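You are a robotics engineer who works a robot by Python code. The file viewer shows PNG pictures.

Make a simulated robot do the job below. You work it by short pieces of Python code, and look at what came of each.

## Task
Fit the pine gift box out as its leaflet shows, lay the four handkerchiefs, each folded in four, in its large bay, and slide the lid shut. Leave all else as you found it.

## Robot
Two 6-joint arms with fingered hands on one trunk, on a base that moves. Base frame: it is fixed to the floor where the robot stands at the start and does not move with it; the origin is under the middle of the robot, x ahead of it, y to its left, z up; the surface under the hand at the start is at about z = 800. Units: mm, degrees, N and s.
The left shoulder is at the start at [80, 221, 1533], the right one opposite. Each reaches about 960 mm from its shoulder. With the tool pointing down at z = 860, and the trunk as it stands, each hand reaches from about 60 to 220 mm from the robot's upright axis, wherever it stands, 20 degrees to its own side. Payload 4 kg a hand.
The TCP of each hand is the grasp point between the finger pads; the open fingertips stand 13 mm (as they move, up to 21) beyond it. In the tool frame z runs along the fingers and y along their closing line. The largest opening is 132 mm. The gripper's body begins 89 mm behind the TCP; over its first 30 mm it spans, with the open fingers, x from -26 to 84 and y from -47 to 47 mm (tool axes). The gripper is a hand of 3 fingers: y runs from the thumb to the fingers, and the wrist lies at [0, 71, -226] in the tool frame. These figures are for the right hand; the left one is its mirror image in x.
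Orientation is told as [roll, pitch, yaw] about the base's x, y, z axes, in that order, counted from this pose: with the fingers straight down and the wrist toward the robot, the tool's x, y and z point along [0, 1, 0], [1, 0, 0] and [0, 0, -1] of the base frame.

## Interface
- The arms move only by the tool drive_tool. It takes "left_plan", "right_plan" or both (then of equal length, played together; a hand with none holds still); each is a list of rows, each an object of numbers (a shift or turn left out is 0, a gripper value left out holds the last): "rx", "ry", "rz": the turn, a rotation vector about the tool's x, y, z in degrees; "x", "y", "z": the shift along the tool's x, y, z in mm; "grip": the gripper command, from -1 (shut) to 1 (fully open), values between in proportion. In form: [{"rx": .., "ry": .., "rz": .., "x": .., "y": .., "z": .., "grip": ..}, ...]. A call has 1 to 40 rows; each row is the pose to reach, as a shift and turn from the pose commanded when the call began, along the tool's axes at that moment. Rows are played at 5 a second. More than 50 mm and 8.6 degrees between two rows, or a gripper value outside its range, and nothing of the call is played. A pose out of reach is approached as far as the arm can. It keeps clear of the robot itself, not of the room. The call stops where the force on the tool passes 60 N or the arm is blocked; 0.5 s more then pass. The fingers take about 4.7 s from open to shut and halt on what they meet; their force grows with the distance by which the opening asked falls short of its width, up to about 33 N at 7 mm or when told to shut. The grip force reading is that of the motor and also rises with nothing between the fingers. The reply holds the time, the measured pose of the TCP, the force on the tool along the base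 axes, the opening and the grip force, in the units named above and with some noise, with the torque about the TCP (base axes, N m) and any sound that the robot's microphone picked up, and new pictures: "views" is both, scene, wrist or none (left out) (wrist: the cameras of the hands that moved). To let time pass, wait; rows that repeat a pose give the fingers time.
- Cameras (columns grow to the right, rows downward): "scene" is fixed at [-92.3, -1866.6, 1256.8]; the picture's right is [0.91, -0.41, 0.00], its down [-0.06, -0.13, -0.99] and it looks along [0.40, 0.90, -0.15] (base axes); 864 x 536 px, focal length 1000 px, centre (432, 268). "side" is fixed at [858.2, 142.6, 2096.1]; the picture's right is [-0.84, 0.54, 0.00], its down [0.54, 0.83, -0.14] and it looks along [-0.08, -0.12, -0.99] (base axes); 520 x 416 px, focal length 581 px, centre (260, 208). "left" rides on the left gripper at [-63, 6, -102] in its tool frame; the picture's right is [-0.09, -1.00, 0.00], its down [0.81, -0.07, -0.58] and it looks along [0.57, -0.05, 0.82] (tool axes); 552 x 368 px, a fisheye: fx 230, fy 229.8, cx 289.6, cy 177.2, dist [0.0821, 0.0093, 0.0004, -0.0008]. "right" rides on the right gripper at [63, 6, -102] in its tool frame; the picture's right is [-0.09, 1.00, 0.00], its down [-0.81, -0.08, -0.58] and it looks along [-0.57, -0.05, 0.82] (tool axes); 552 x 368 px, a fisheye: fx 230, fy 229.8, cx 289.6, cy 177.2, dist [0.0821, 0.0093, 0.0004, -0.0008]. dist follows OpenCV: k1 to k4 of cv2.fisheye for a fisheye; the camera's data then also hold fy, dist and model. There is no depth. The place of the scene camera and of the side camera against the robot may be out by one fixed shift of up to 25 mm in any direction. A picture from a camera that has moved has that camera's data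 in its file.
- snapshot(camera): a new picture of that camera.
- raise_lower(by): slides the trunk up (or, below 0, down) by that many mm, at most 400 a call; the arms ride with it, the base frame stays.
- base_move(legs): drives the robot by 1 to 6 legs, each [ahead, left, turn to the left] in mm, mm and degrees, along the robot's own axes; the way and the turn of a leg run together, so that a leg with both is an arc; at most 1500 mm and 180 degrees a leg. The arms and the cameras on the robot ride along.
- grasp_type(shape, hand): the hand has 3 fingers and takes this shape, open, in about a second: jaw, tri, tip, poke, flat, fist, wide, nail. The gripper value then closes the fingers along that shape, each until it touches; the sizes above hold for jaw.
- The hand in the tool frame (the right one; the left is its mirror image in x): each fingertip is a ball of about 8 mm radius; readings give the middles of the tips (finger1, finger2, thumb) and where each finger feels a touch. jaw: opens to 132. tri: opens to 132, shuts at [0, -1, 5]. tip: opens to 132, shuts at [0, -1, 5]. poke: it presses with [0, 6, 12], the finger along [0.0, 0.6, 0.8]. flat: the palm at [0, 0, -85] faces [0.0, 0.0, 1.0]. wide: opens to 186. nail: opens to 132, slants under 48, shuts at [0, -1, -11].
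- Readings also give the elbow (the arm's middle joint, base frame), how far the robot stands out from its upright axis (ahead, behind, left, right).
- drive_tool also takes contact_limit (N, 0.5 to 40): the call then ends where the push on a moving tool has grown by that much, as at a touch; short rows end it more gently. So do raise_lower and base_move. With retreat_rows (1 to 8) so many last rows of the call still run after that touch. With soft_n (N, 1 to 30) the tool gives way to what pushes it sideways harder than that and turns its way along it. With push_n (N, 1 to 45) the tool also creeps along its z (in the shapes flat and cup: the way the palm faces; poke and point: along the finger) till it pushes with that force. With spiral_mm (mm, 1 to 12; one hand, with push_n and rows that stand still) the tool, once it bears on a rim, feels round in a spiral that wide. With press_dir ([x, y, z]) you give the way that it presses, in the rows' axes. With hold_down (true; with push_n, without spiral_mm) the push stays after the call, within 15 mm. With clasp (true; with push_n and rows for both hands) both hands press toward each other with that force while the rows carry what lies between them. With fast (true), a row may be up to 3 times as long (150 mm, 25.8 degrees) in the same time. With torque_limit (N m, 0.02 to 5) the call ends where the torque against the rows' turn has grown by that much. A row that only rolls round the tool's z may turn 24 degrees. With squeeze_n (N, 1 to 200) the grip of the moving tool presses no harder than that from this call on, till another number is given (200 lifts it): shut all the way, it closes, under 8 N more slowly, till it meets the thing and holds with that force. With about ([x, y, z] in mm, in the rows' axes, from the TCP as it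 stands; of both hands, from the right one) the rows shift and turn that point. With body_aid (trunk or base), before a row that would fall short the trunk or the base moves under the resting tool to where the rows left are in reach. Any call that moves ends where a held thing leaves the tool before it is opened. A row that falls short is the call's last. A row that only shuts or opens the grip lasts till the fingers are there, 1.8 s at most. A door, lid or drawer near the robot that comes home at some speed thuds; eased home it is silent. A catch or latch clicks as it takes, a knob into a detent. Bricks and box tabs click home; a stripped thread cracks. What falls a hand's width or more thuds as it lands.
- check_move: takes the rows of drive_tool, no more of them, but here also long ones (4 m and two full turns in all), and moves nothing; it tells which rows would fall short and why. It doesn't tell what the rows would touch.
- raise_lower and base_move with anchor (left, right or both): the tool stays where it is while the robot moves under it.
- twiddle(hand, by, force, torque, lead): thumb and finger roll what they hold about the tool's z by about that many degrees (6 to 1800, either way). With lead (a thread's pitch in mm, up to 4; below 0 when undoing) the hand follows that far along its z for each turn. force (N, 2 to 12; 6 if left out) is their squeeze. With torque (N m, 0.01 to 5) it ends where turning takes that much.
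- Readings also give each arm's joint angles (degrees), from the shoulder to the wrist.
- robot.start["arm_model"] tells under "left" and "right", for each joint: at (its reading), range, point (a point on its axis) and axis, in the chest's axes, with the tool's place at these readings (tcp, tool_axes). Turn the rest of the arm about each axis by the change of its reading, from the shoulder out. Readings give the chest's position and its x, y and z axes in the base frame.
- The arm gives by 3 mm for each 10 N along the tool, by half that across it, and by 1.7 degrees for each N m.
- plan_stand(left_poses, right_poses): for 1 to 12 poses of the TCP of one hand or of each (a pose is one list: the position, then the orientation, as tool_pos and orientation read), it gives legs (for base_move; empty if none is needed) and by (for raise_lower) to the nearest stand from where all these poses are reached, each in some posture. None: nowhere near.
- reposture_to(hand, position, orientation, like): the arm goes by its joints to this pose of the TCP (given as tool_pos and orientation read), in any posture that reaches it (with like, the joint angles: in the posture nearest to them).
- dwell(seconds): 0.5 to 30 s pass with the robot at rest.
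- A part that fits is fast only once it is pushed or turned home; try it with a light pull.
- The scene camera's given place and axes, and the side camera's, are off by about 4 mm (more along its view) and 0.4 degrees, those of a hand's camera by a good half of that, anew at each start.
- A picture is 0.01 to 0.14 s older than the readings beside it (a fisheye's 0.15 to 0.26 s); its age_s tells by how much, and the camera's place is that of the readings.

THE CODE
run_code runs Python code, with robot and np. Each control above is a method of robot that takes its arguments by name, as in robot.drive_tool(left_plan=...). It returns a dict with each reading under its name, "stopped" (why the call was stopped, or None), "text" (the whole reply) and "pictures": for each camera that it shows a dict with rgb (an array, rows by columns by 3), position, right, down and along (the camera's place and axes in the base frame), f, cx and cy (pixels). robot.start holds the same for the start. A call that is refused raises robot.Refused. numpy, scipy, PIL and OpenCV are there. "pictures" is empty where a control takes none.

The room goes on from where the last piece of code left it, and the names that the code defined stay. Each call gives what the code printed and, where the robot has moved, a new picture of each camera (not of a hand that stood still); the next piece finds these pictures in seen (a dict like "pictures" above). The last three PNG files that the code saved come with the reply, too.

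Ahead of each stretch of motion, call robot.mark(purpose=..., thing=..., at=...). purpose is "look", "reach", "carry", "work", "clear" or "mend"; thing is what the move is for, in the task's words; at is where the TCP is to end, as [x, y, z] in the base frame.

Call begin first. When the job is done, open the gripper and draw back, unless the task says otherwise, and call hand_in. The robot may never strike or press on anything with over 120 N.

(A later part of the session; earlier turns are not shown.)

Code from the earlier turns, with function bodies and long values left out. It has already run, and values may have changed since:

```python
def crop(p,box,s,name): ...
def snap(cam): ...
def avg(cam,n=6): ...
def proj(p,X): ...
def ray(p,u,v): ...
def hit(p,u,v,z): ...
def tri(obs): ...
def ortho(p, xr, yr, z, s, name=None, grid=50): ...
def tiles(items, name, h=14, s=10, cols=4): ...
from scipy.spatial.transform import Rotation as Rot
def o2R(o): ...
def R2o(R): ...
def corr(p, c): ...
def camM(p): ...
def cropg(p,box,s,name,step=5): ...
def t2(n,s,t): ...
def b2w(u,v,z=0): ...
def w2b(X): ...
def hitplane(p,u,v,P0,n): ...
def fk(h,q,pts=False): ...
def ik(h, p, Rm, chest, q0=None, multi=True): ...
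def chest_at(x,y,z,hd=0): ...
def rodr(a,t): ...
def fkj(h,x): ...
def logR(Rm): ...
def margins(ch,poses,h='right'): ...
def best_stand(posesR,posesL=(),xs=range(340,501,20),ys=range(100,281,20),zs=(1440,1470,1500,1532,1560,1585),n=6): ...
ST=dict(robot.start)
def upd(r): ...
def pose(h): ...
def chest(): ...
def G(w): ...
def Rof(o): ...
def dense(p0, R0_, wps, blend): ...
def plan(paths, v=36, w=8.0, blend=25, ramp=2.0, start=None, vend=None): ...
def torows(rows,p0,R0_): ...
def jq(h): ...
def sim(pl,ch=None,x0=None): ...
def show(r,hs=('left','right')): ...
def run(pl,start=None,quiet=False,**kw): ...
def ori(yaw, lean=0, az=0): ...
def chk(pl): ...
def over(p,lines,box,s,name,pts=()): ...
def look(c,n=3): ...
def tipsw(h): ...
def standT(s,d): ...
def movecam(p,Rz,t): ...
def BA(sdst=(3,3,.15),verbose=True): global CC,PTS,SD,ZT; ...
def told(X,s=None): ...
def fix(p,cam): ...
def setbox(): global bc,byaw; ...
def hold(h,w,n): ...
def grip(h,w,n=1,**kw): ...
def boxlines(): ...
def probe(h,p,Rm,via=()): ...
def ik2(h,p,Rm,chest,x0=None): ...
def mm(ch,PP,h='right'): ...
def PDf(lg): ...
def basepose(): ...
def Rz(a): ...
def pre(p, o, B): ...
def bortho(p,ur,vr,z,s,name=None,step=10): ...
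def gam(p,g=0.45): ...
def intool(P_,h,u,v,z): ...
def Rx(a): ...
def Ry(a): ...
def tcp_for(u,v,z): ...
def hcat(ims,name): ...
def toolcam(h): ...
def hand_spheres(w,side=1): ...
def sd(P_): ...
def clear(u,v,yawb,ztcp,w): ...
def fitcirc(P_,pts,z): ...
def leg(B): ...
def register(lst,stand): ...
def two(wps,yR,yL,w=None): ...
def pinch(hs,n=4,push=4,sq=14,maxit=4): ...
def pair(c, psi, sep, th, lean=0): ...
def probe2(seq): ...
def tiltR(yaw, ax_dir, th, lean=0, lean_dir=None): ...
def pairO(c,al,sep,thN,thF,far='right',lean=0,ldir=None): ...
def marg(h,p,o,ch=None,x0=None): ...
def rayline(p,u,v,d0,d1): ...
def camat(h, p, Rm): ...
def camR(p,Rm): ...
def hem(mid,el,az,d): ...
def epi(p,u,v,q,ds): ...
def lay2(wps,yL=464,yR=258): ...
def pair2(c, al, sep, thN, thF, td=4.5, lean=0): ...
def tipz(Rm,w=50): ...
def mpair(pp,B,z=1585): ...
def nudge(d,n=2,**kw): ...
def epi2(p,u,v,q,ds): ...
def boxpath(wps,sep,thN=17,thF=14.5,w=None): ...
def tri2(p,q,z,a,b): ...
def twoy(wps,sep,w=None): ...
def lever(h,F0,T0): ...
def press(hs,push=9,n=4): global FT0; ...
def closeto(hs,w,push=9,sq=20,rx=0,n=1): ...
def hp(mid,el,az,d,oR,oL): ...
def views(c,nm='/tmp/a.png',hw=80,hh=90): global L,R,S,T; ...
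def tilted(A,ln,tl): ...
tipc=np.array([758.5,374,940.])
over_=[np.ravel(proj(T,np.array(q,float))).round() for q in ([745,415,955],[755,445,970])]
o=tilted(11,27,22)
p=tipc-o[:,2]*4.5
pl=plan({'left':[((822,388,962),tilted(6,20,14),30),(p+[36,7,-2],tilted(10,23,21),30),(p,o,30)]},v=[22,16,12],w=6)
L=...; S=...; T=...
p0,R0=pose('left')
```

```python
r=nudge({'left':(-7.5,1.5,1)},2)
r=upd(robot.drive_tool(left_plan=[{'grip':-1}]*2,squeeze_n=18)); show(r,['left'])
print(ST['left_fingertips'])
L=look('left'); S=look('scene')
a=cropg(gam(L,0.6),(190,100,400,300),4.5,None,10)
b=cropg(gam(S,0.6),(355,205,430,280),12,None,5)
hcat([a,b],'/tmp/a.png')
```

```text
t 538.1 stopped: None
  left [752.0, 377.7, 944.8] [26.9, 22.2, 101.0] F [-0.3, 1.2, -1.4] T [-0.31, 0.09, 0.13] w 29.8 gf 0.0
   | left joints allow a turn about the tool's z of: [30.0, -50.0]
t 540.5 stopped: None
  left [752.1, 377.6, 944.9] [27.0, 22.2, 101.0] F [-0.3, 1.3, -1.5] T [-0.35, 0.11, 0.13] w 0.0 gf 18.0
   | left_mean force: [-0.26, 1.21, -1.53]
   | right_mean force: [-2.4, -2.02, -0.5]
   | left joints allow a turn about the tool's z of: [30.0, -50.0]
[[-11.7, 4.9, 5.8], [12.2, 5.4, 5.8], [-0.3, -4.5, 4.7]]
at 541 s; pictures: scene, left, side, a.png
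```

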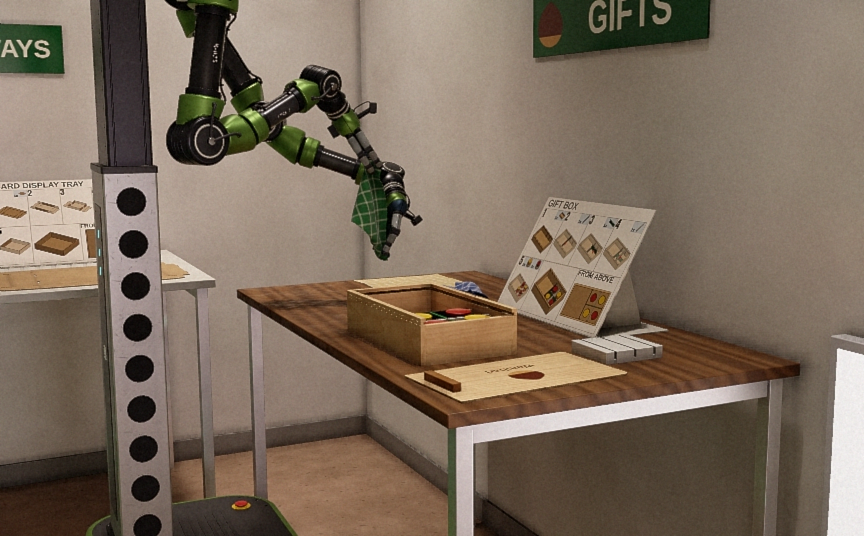

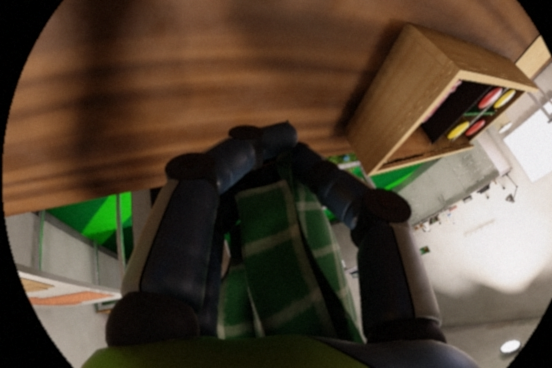

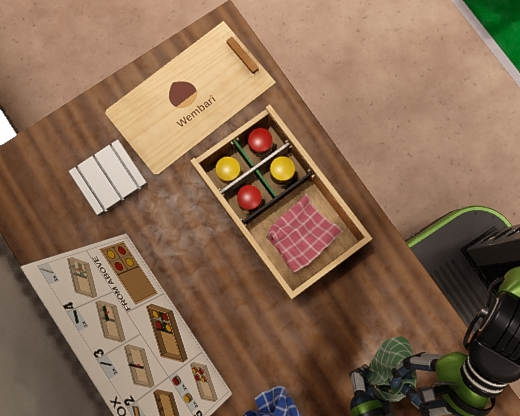

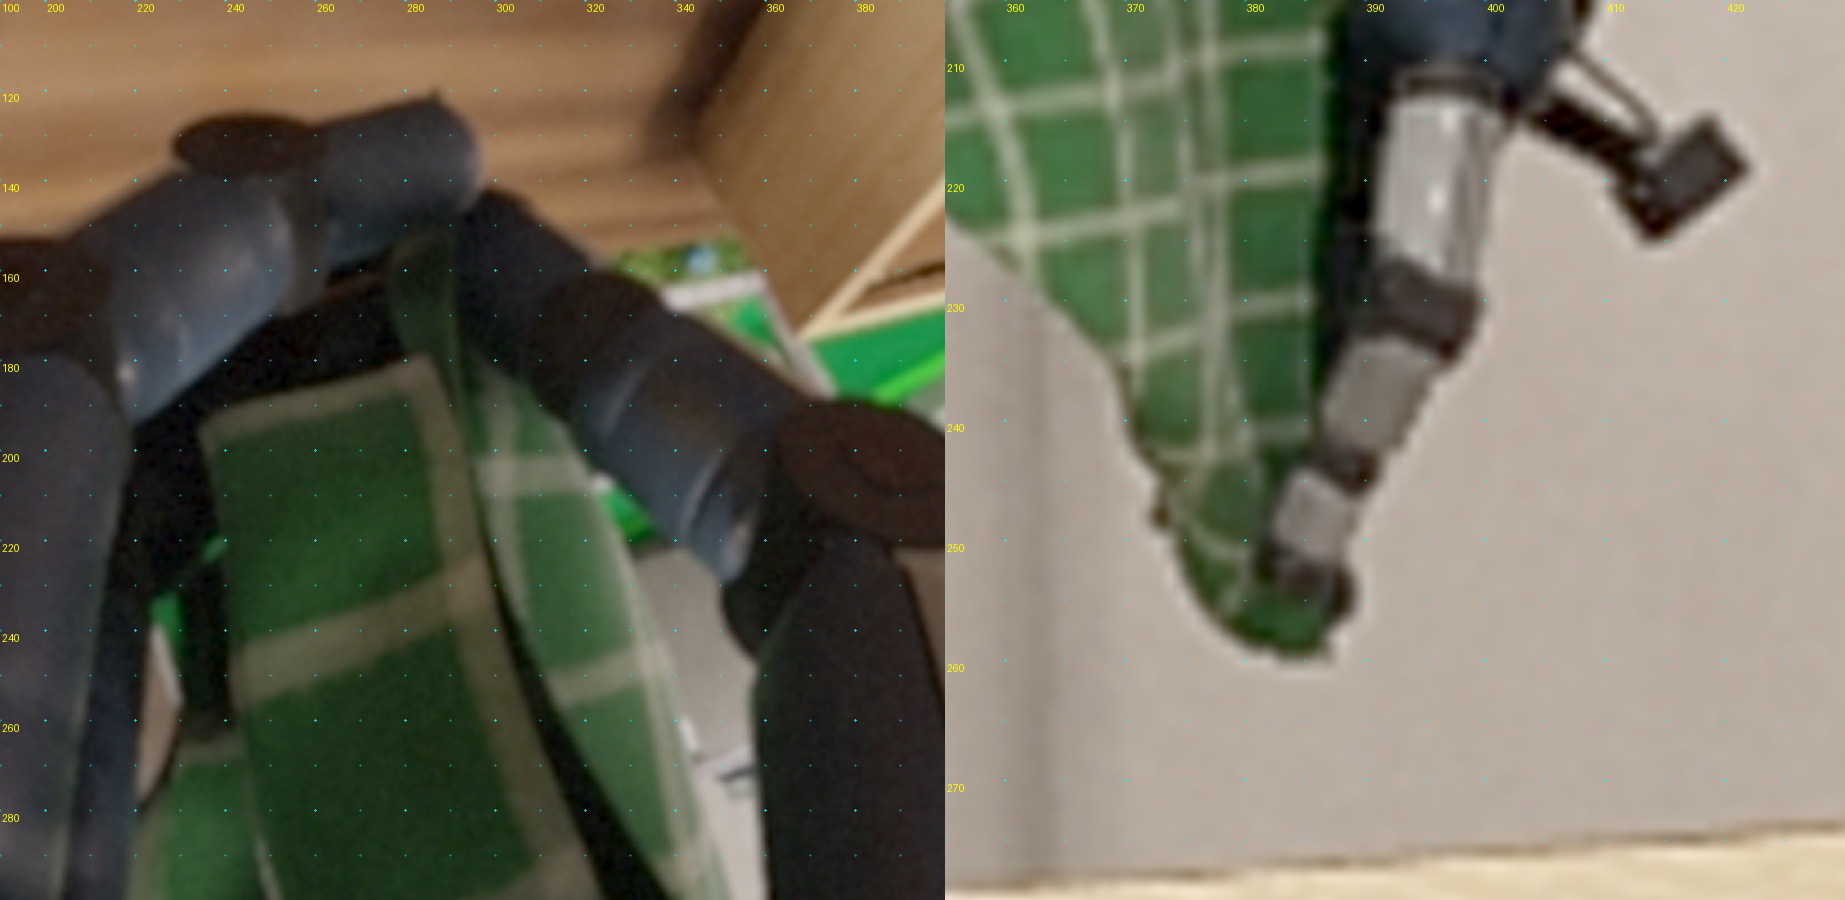

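```python
def hp2(mid,el,az,d,oR,oL):
    a,b=hem(mid,el,az,d); return (a,oR,None),(b,oL,None)
W=[hp2((762,388,1058),58,14,206,ori(-104,36,-12),tilted(14,8,14)),
   hp2((785,402,1082),28,23,208,ori(-94,42,0),tilted(22,-16,6)),
   hp2((803,416,1108),0,30,210,ori(-84,47,10),tilted(28,-38,0))]
pl=plan({'right':[w[0] for w in W],'left':[w[1] for w in W]},v=22,w=6)
print(len(pl['left']),[int(np.linalg.norm(a[0]-b[0])) for a,b in zip(pl['left'],pl['right'])])
print(W[-1][0][0],W[-1][1][0])
if chk(pl):
    r=run(pl); r=upd(robot.dwell(seconds=1.0)); print(ST['left_fingertips'],ST['right_fingertips'])
    views([800,416,1000],hh=90)
```

```text
15 [204, 201, 200, 201, 201, 200, 199, 200, 202, 203, 202, 202, 204, 208, 209]
[ 712.07  363.5  1108.  ] [ 893.93  468.5  1108.  ]
right 15 rows; margins [10, 9, 9, 8, 7, 5, 4, 3, 2, 1, 1, 1, 1, 1, 1] end [  3. -29. 128.  54. -70.  57.] max dj 6
left 15 rows; margins [41, 42, 45, 48, 49, 48, 47, 46, 43, 40, 37, 35, 32, 31, 31] end [-34.  12.  95.  -8. -54. 139.] max dj 7
every row is in reach
t 544.5 stopped: None
  right [714.0, 363.9, 1108.7] [47.4, 3.1, -82.5] F [1.8, -0.7, -2.2] T [0.41, -0.7, 0.2] w 0.0 gf 18.0
  left [892.7, 467.2, 1108.6] [-38.1, -0.3, 118.0] F [-4.3, -5.0, 1.5] T [0.27, 0.25, 0.18] w 0.0 gf 17.9
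   | left joints allow a turn about the tool's z of: [100.0, -20.0]
   | right joints allow a turn about the tool's z of: [240.0, -360.0]
[[-11.9, 4.3, 5.3], [12.3, 5.0, 5.5], [0.1, -2.9, 4.0]] [[12.0, 5.3, 6.3], [-12.3, 4.5, 7.8], [-0.4, -5.1, 5.3]]
at 550 s; pictures: scene, right, left, side, a.png, b.png
```

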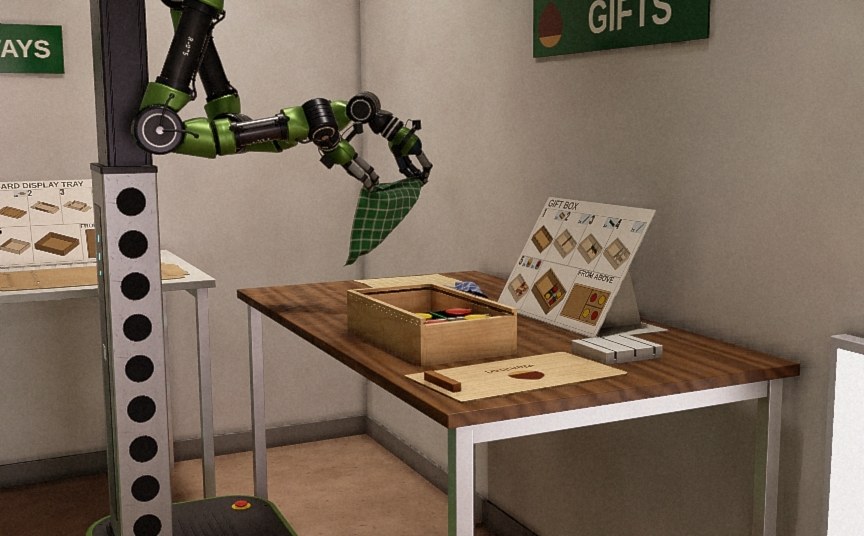

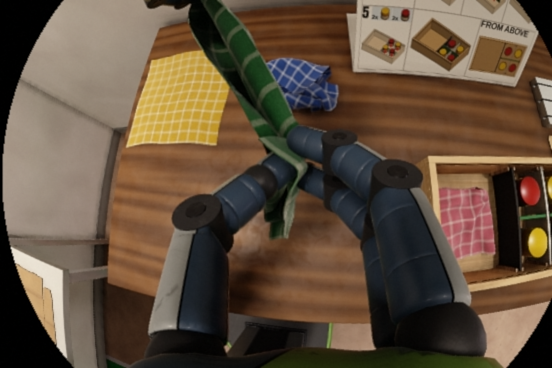

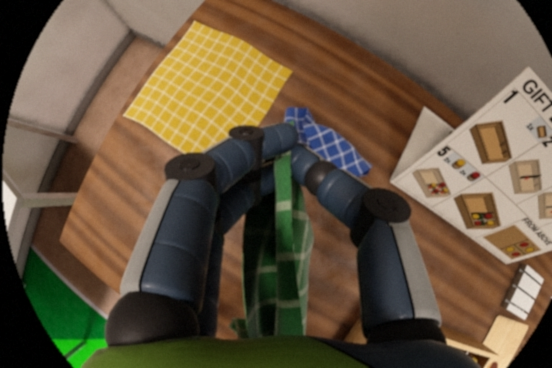

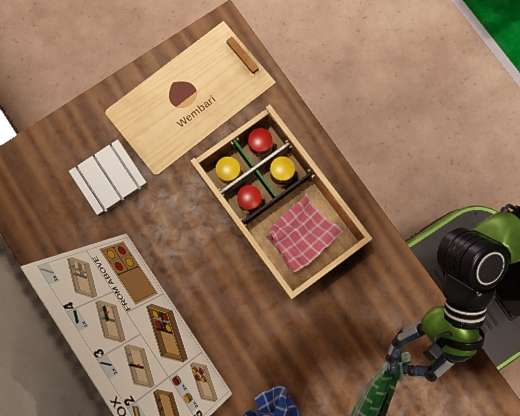

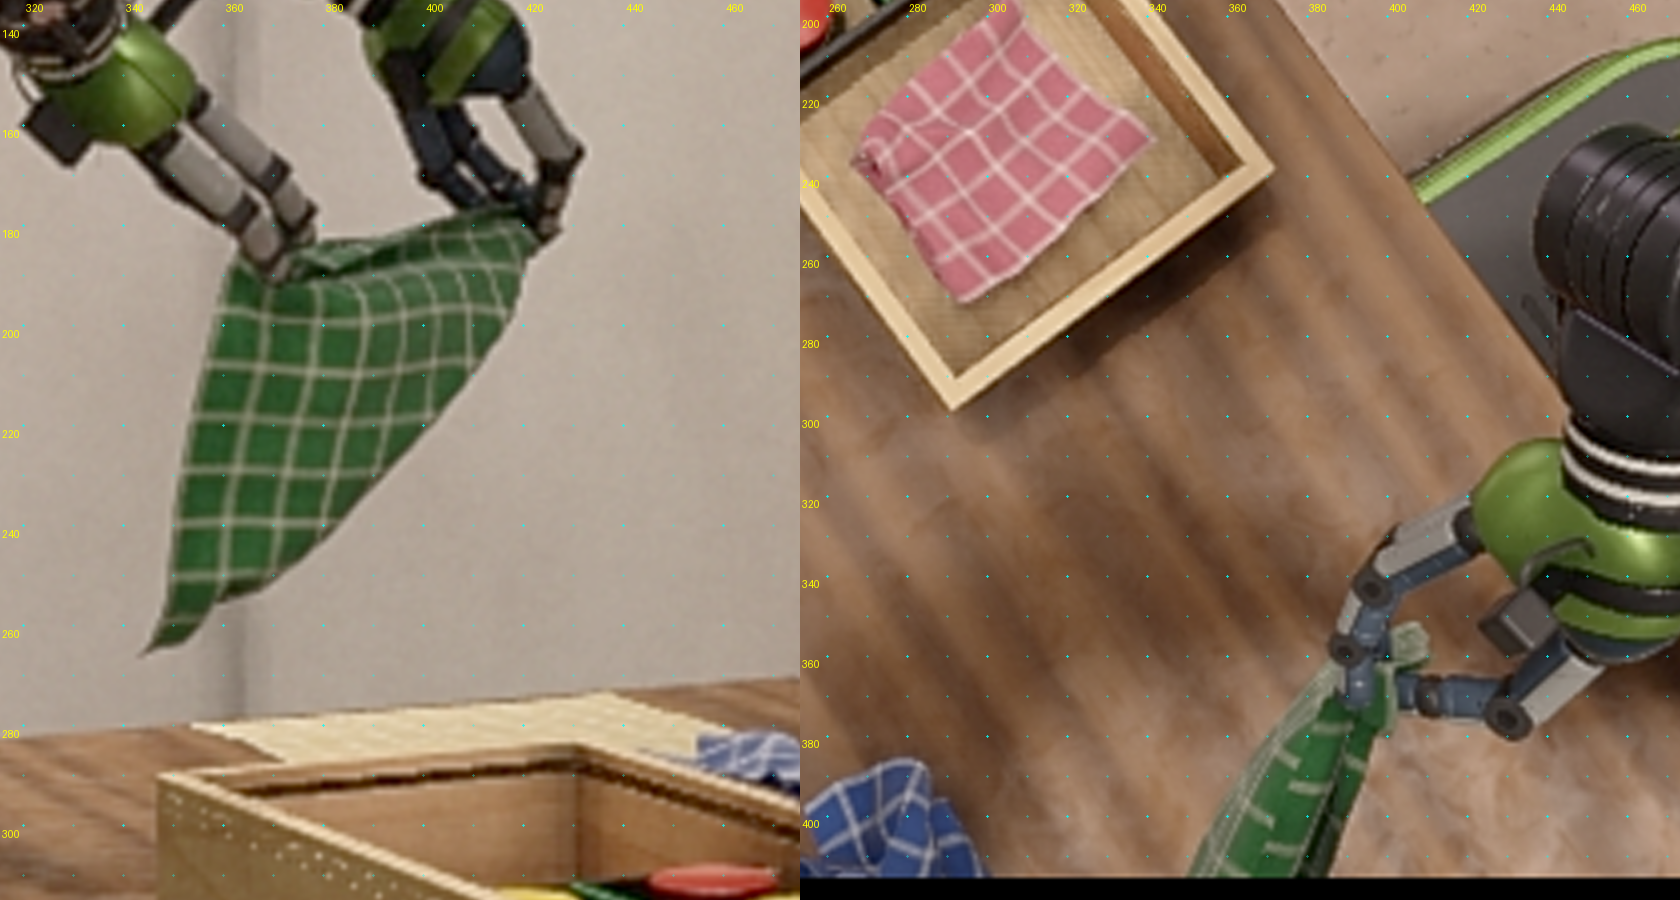

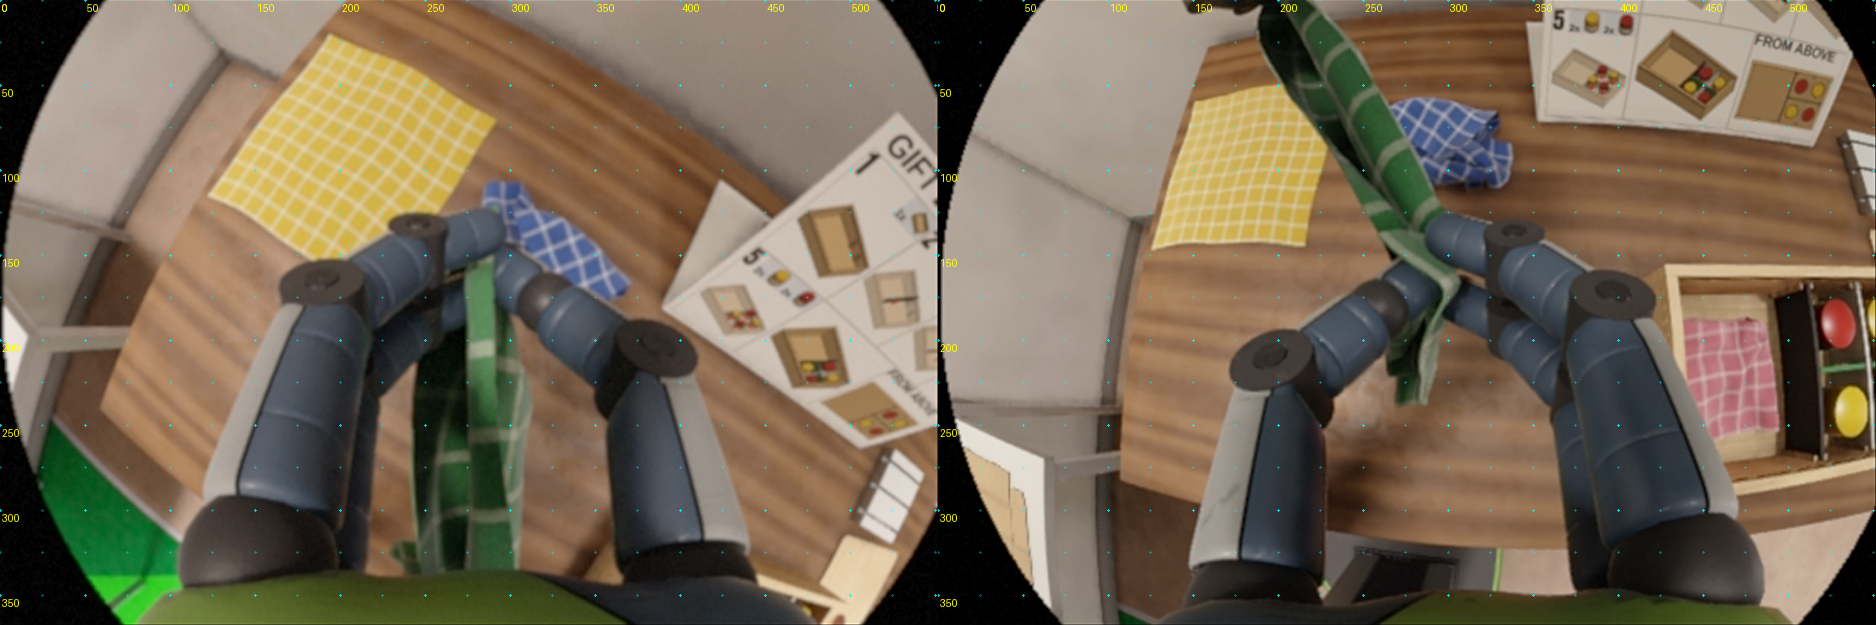

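```python
def hp3(pl_,el,az,d,oR,oL):
    u=np.array([np.cos(np.radians(el))*np.cos(np.radians(az)),np.cos(np.radians(el))*np.sin(np.radians(az)),np.sin(np.radians(el))])
    return (np.array(pl_,float)-u*d,oR,None),(np.array(pl_,float),oL,None)
W=[hp3((882,460,1125),8,29,196,ori(-84,47,10),tilted(27,-42,0)),
   hp3((865,450,1165),30,27,188,ori(-82,50,10),tilted(25,-50,0)),
   hp3((850,442,1195),52,25,184,ori(-80,52,12),tilted(22,-56,0))]
pl=plan({'right':[w[0] for w in W],'left':[w[1] for w in W]},v=20,w=6)
print(len(pl['left']),[int(np.linalg.norm(a[0]-b[0])) for a,b in zip(pl['left'],pl['right'])])
print(W[-1][0][0],W[-1][1][0])
ok=chk(pl)
```

```text
8 [204, 197, 190, 186, 184, 182, 183, 184]
[ 747.33  394.13 1050.01] [ 850.  442. 1195.]
right 8 rows; margins [1, 1, 1, 2, 3, 5, 7, 7] end [ -3. -24. 114.  58. -59.  45.] max dj 3
left 8 rows; margins [30, 30, 30, 30, 30, 31, 32, 32] end [-44.   5. 109. -24. -54. 138.] max dj 3
every row is in reach
at 551 s; pictures: scene, side
```

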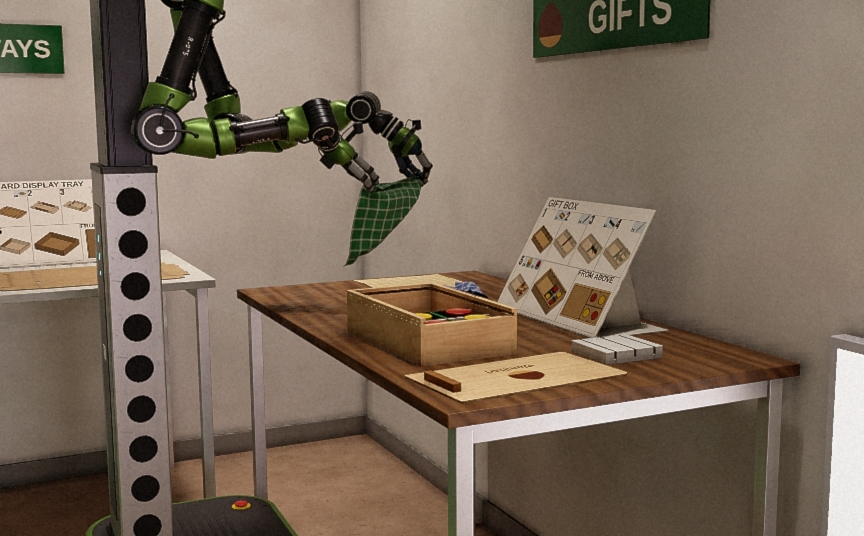

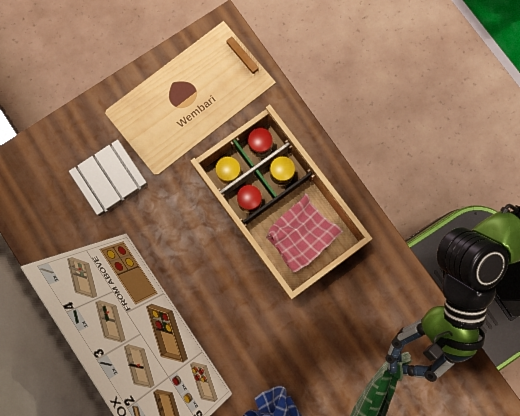

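```python
r=run(pl); print(ST['left_fingertips'],ST['right_fingertips'])
if ST['left_fingertips'][0][1]-ST['left_fingertips'][2][1]>5.5 or ST['left_fingertips'][1][1]-ST['left_fingertips'][2][1]>6:
    r=grip('right',32,n=2); r=upd(robot.dwell(seconds=1.5)); print(ST['left_fingertips'])
views([820,430,1030],hh=100)
```

```text
t 553.0 stopped: None
  right [746.0, 393.7, 1050.2] [51.9, 1.6, -79.4] F [-1.6, -3.9, 0.0] T [0.48, -0.69, 0.33] w 0.0 gf 18.2
  left [851.2, 443.2, 1193.5] [-55.7, 0.2, 111.9] F [-0.4, -3.4, -0.2] T [0.27, 0.43, 0.31] w 0.0 gf 18.2
   | left joints allow a turn about the tool's z of: [90.0, -20.0]
   | right joints allow a turn about the tool's z of: [60.0, -270.0]
[[-11.9, 4.3, 5.3], [12.3, 5.0, 5.5], [0.1, -2.9, 4.0]] [[12.0, 5.3, 6.3], [-12.6, 5.1, 7.2], [-0.4, -5.1, 5.3]]
t 554.3 stopped: None
  right [745.3, 393.3, 1048.8] [51.6, 1.6, -79.4] F [-3.2, -4.7, -2.7] T [0.46, -0.63, 0.33] w 33.6 gf 0.1
   | left_mean force: [0.36, -3.22, 1.52]
   | right_mean force: [-2.63, -4.44, -1.69]
   | right joints allow a turn about the tool's z of: [60.0, -270.0]
[[-12.5, 3.6, 4.5], [12.3, 5.0, 5.5], [0.1, -2.9, 4.0]]
at 560 s; pictures: scene, right, left, side, a.png, b.png
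```

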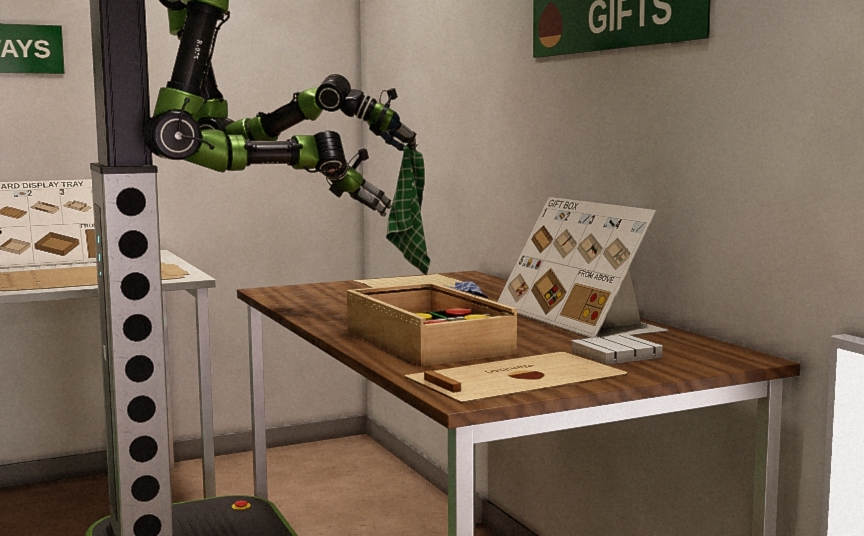

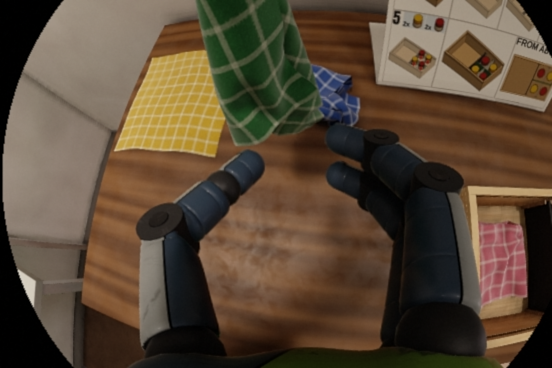

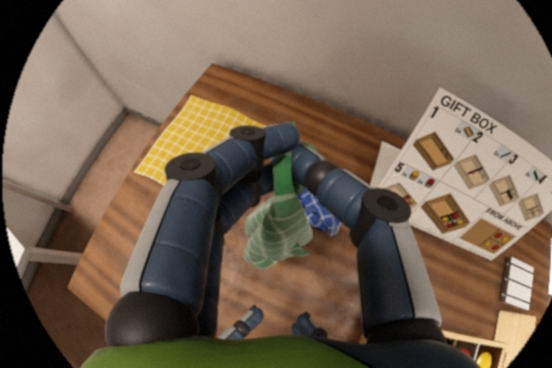

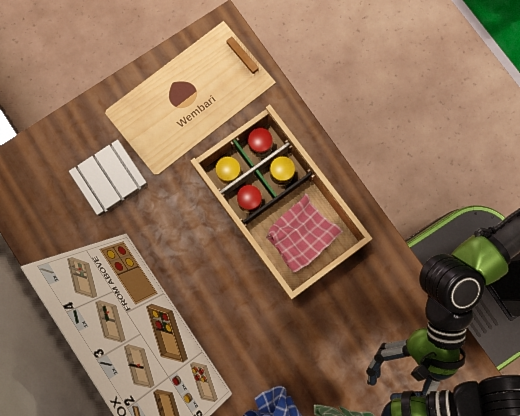

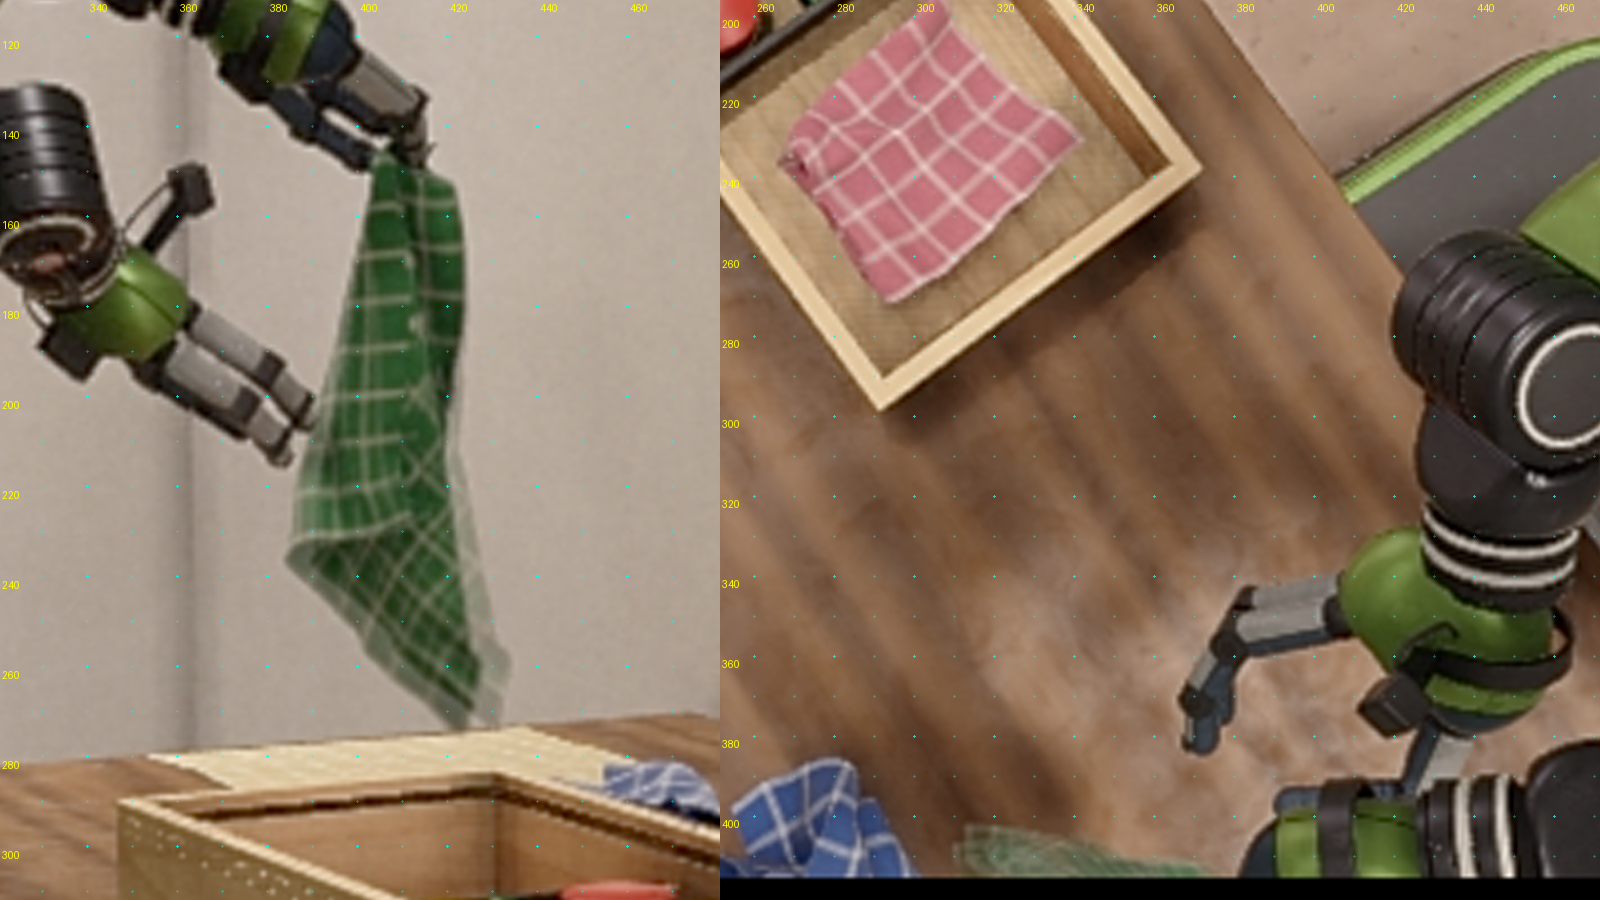

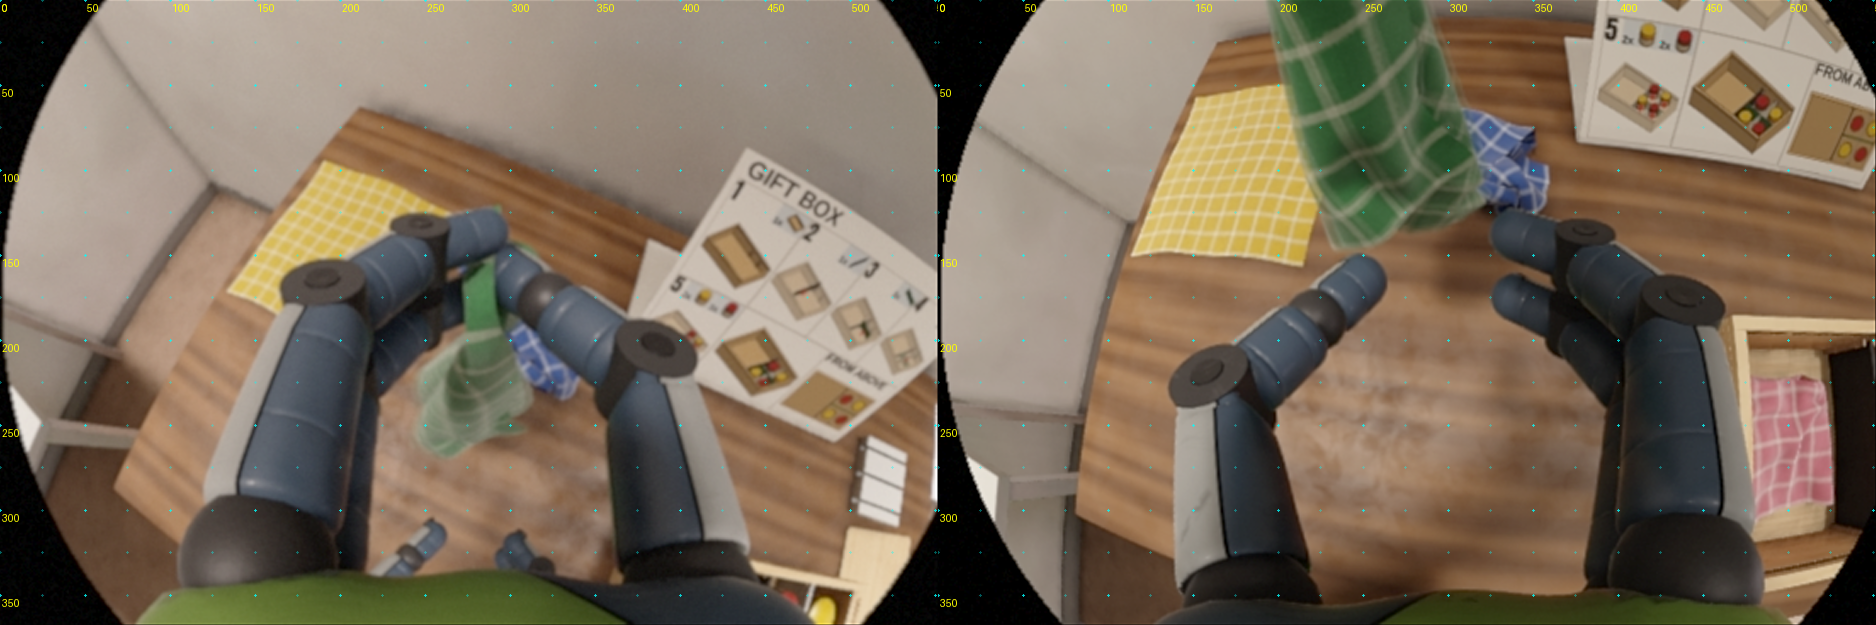

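```python
r=upd(robot.dwell(seconds=3.0)); print(ST['left_fingertips'])
S=look('scene'); R=look('right'); L=look('left'); T=look('side')
a=cropg(gam(S,0.6),(370,130,450,285),6.3,None,10)
b=cropg(gam(R,0.6),(185,0,345,165),6,None,10)
hcat([a,b],'/tmp/a.png')
a=cropg(gam(L,0.6),(230,130,340,280),6,None,10)
b=cropg(gam(T,0.6),(300,376,390,416),10,None,10)
hcat([a,b],'/tmp/b.png')
```

```text
[[-12.5, 3.6, 4.5], [12.3, 5.0, 5.5], [0.1, -2.9, 4.0]]
at 565 s; pictures: scene, side, a.png, b.png
```

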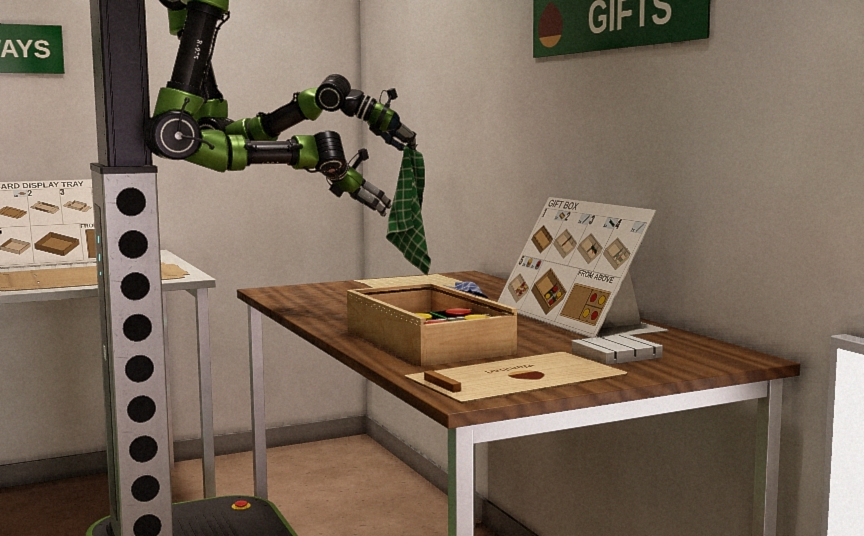

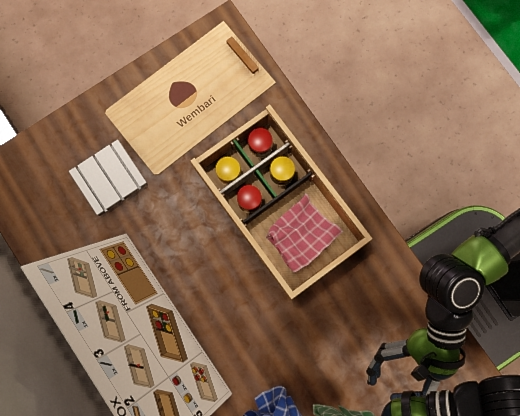

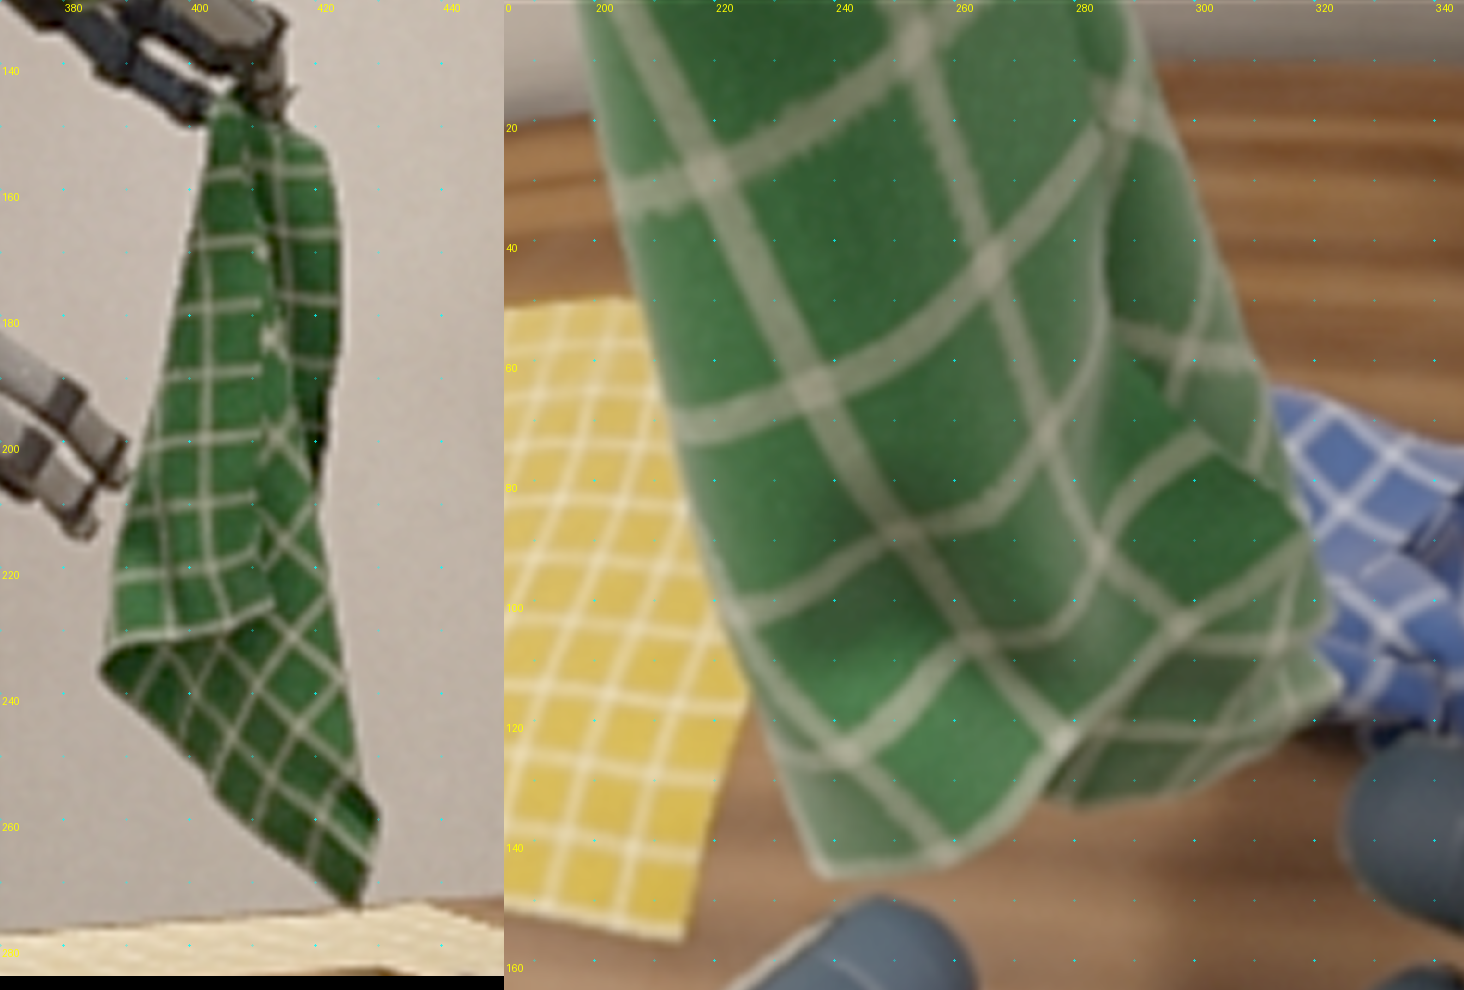

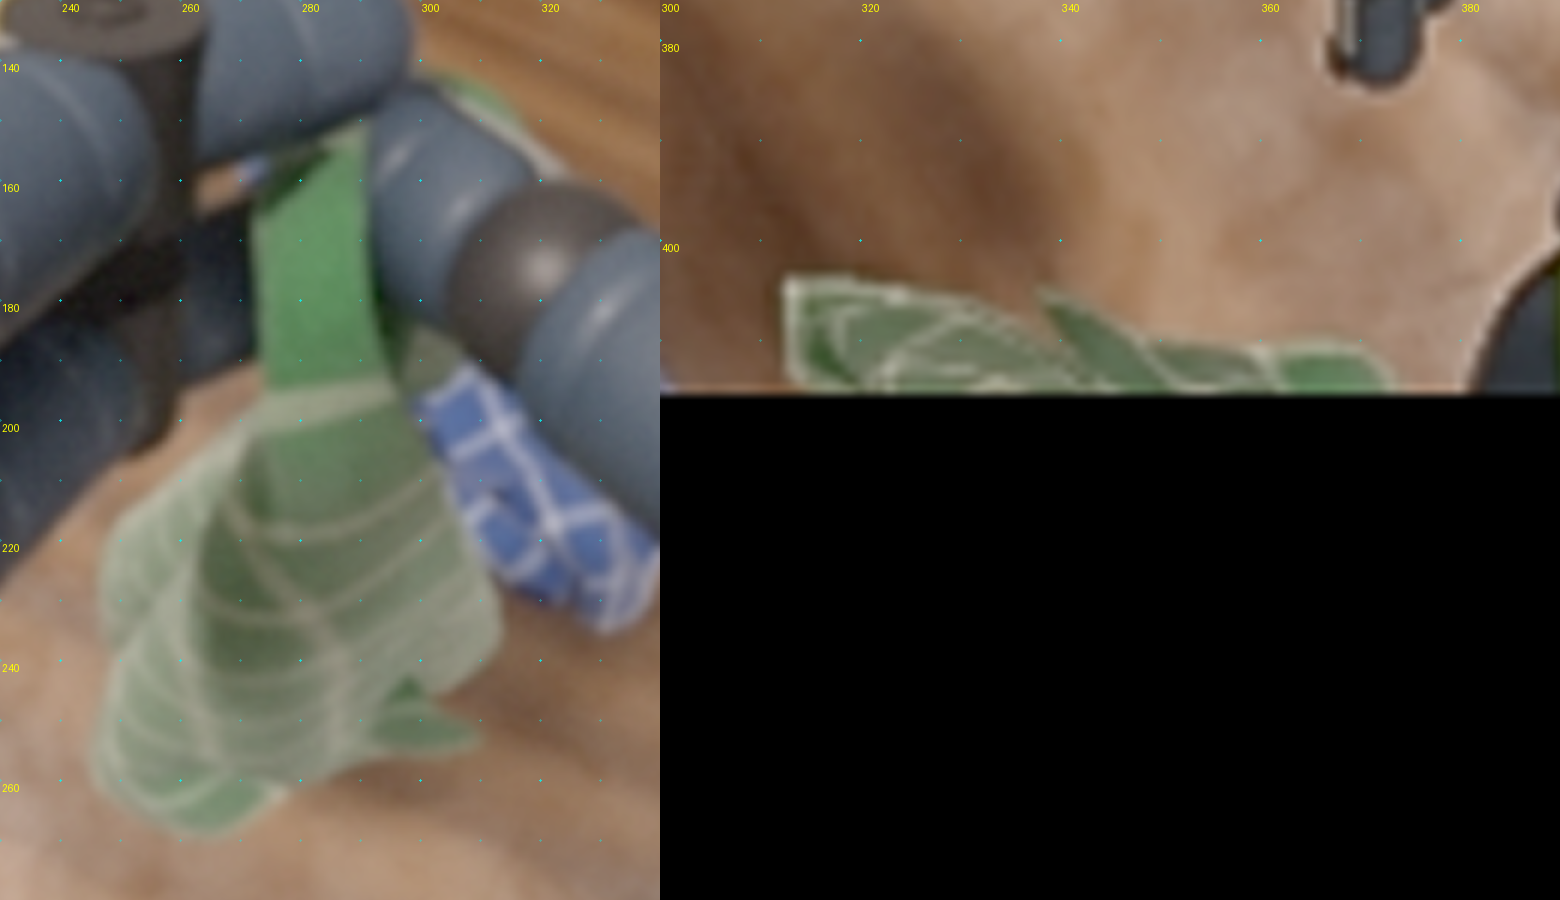

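```python
for A in (22,0,-20,45):
    print(A,[(ln,marg('left',[850,442,1195],tilted(A,-ln,0)),marg('left',[850,410,1195],tilted(A,-ln,0))) for ln in (56,70,85,100,115)])
print('FL',tri([(S,413,226),(R,298,104)]),tri([(S,413,226),(R,320,88)]))
print('apex',tri([(S,386,232),(R,238,145),(L,258,266)]))
print('NL',tri([(S,427,274),(R,324,114),(T,313,404),(L,310,253)]))
```

```text
22 [(56, 32, 29), (70, 24, 21), (85, 6, 3), (100, -22, -21), (115, -43, -41)]
0 [(56, 30, 33), (70, 27, 30), (85, 25, 28), (100, 25, -85), (115, -96, -88)]
-20 [(56, 30, 33), (70, 26, 29), (85, 24, 26), (100, 25, 27), (115, 29, 32)]
45 [(56, 6, 3), (70, 1, -2), (85, -7, -9), (100, -16, -18), (115, -25, -27)]
FL (array([832.24, 401.98, 991.65]), [array([-3.5,  2.1]), array([  3.8, -10.5])]) (array([834.73, 385.93, 998.14]), [array([-0.,  0.]), array([ 0. , -0.1])])
apex (array([785.94, 448.01, 980.32]), [array([-0.7, -0.3]), array([ 7.8, -3.1]), array([-4.5, -0.3])])
NL (array([865.39, 378.09, 884.05]), [array([-1. , -2.4]), array([2. , 8.6]), array([ 2.6, -4.5]), array([  1.8, -11.8])])
at 565 s; pictures: none, as the robot has not moved
```

```python
a=cropg(gam(S,0.6),(395,195,430,240),20,None,5)
b=cropg(gam(R,0.6),(255,20,345,130),8.2,None,5)
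hcat([a,b],'/tmp/a.png')
print('FL',tri([(S,413.3,226),(R,320,88),(T,338,405),(L,310,253)]))
for s,r_ in [((406,229),(298,104)),((397,231),(278,122)),((410.5,215.5),(301,72)),((403.5,218.5),(284,92)),((410.5,208),(285,55)),((402.5,209.5),(275,73))]:
    print(s,r_,tri([(S,*s),(R,*r_)]))
```

```text
FL (array([834.54, 386.55, 997.85]), [array([-0.5,  0.1]), array([-0.7,  0.2]), array([0.2, 0.1]), array([ 1.4, -0.6])])
(406, 229) (298, 104) (array([823.14, 404.3 , 989.25]), [array([-0.2,  0.1]), array([ 0.3, -0.7])])
(397, 231) (278, 122) (array([806.18, 420.83, 983.73]), [array([-0.1,  0. ]), array([ 0.1, -0.3])])
(410.5, 215.5) (301, 72) (array([ 833.12,  400.52, 1021.8 ]), [array([-0.5,  0.4]), array([ 0.6, -2. ])])
(403.5, 218.5) (284, 92) (array([ 819.05,  412.87, 1013.89]), [array([-0.7,  0.4]), array([ 0.8, -2.4])])
(410.5, 208) (285, 55) (array([ 836.8 ,  411.47, 1038.27]), [array([-0.9,  0.8]), array([ 1., -4.])])
(402.5, 209.5) (275, 73) (array([ 818.76,  416.8 , 1036.02]), [array([-0.5,  0.4]), array([ 0.6, -2.1])])
at 565 s; pictures: a.png
```

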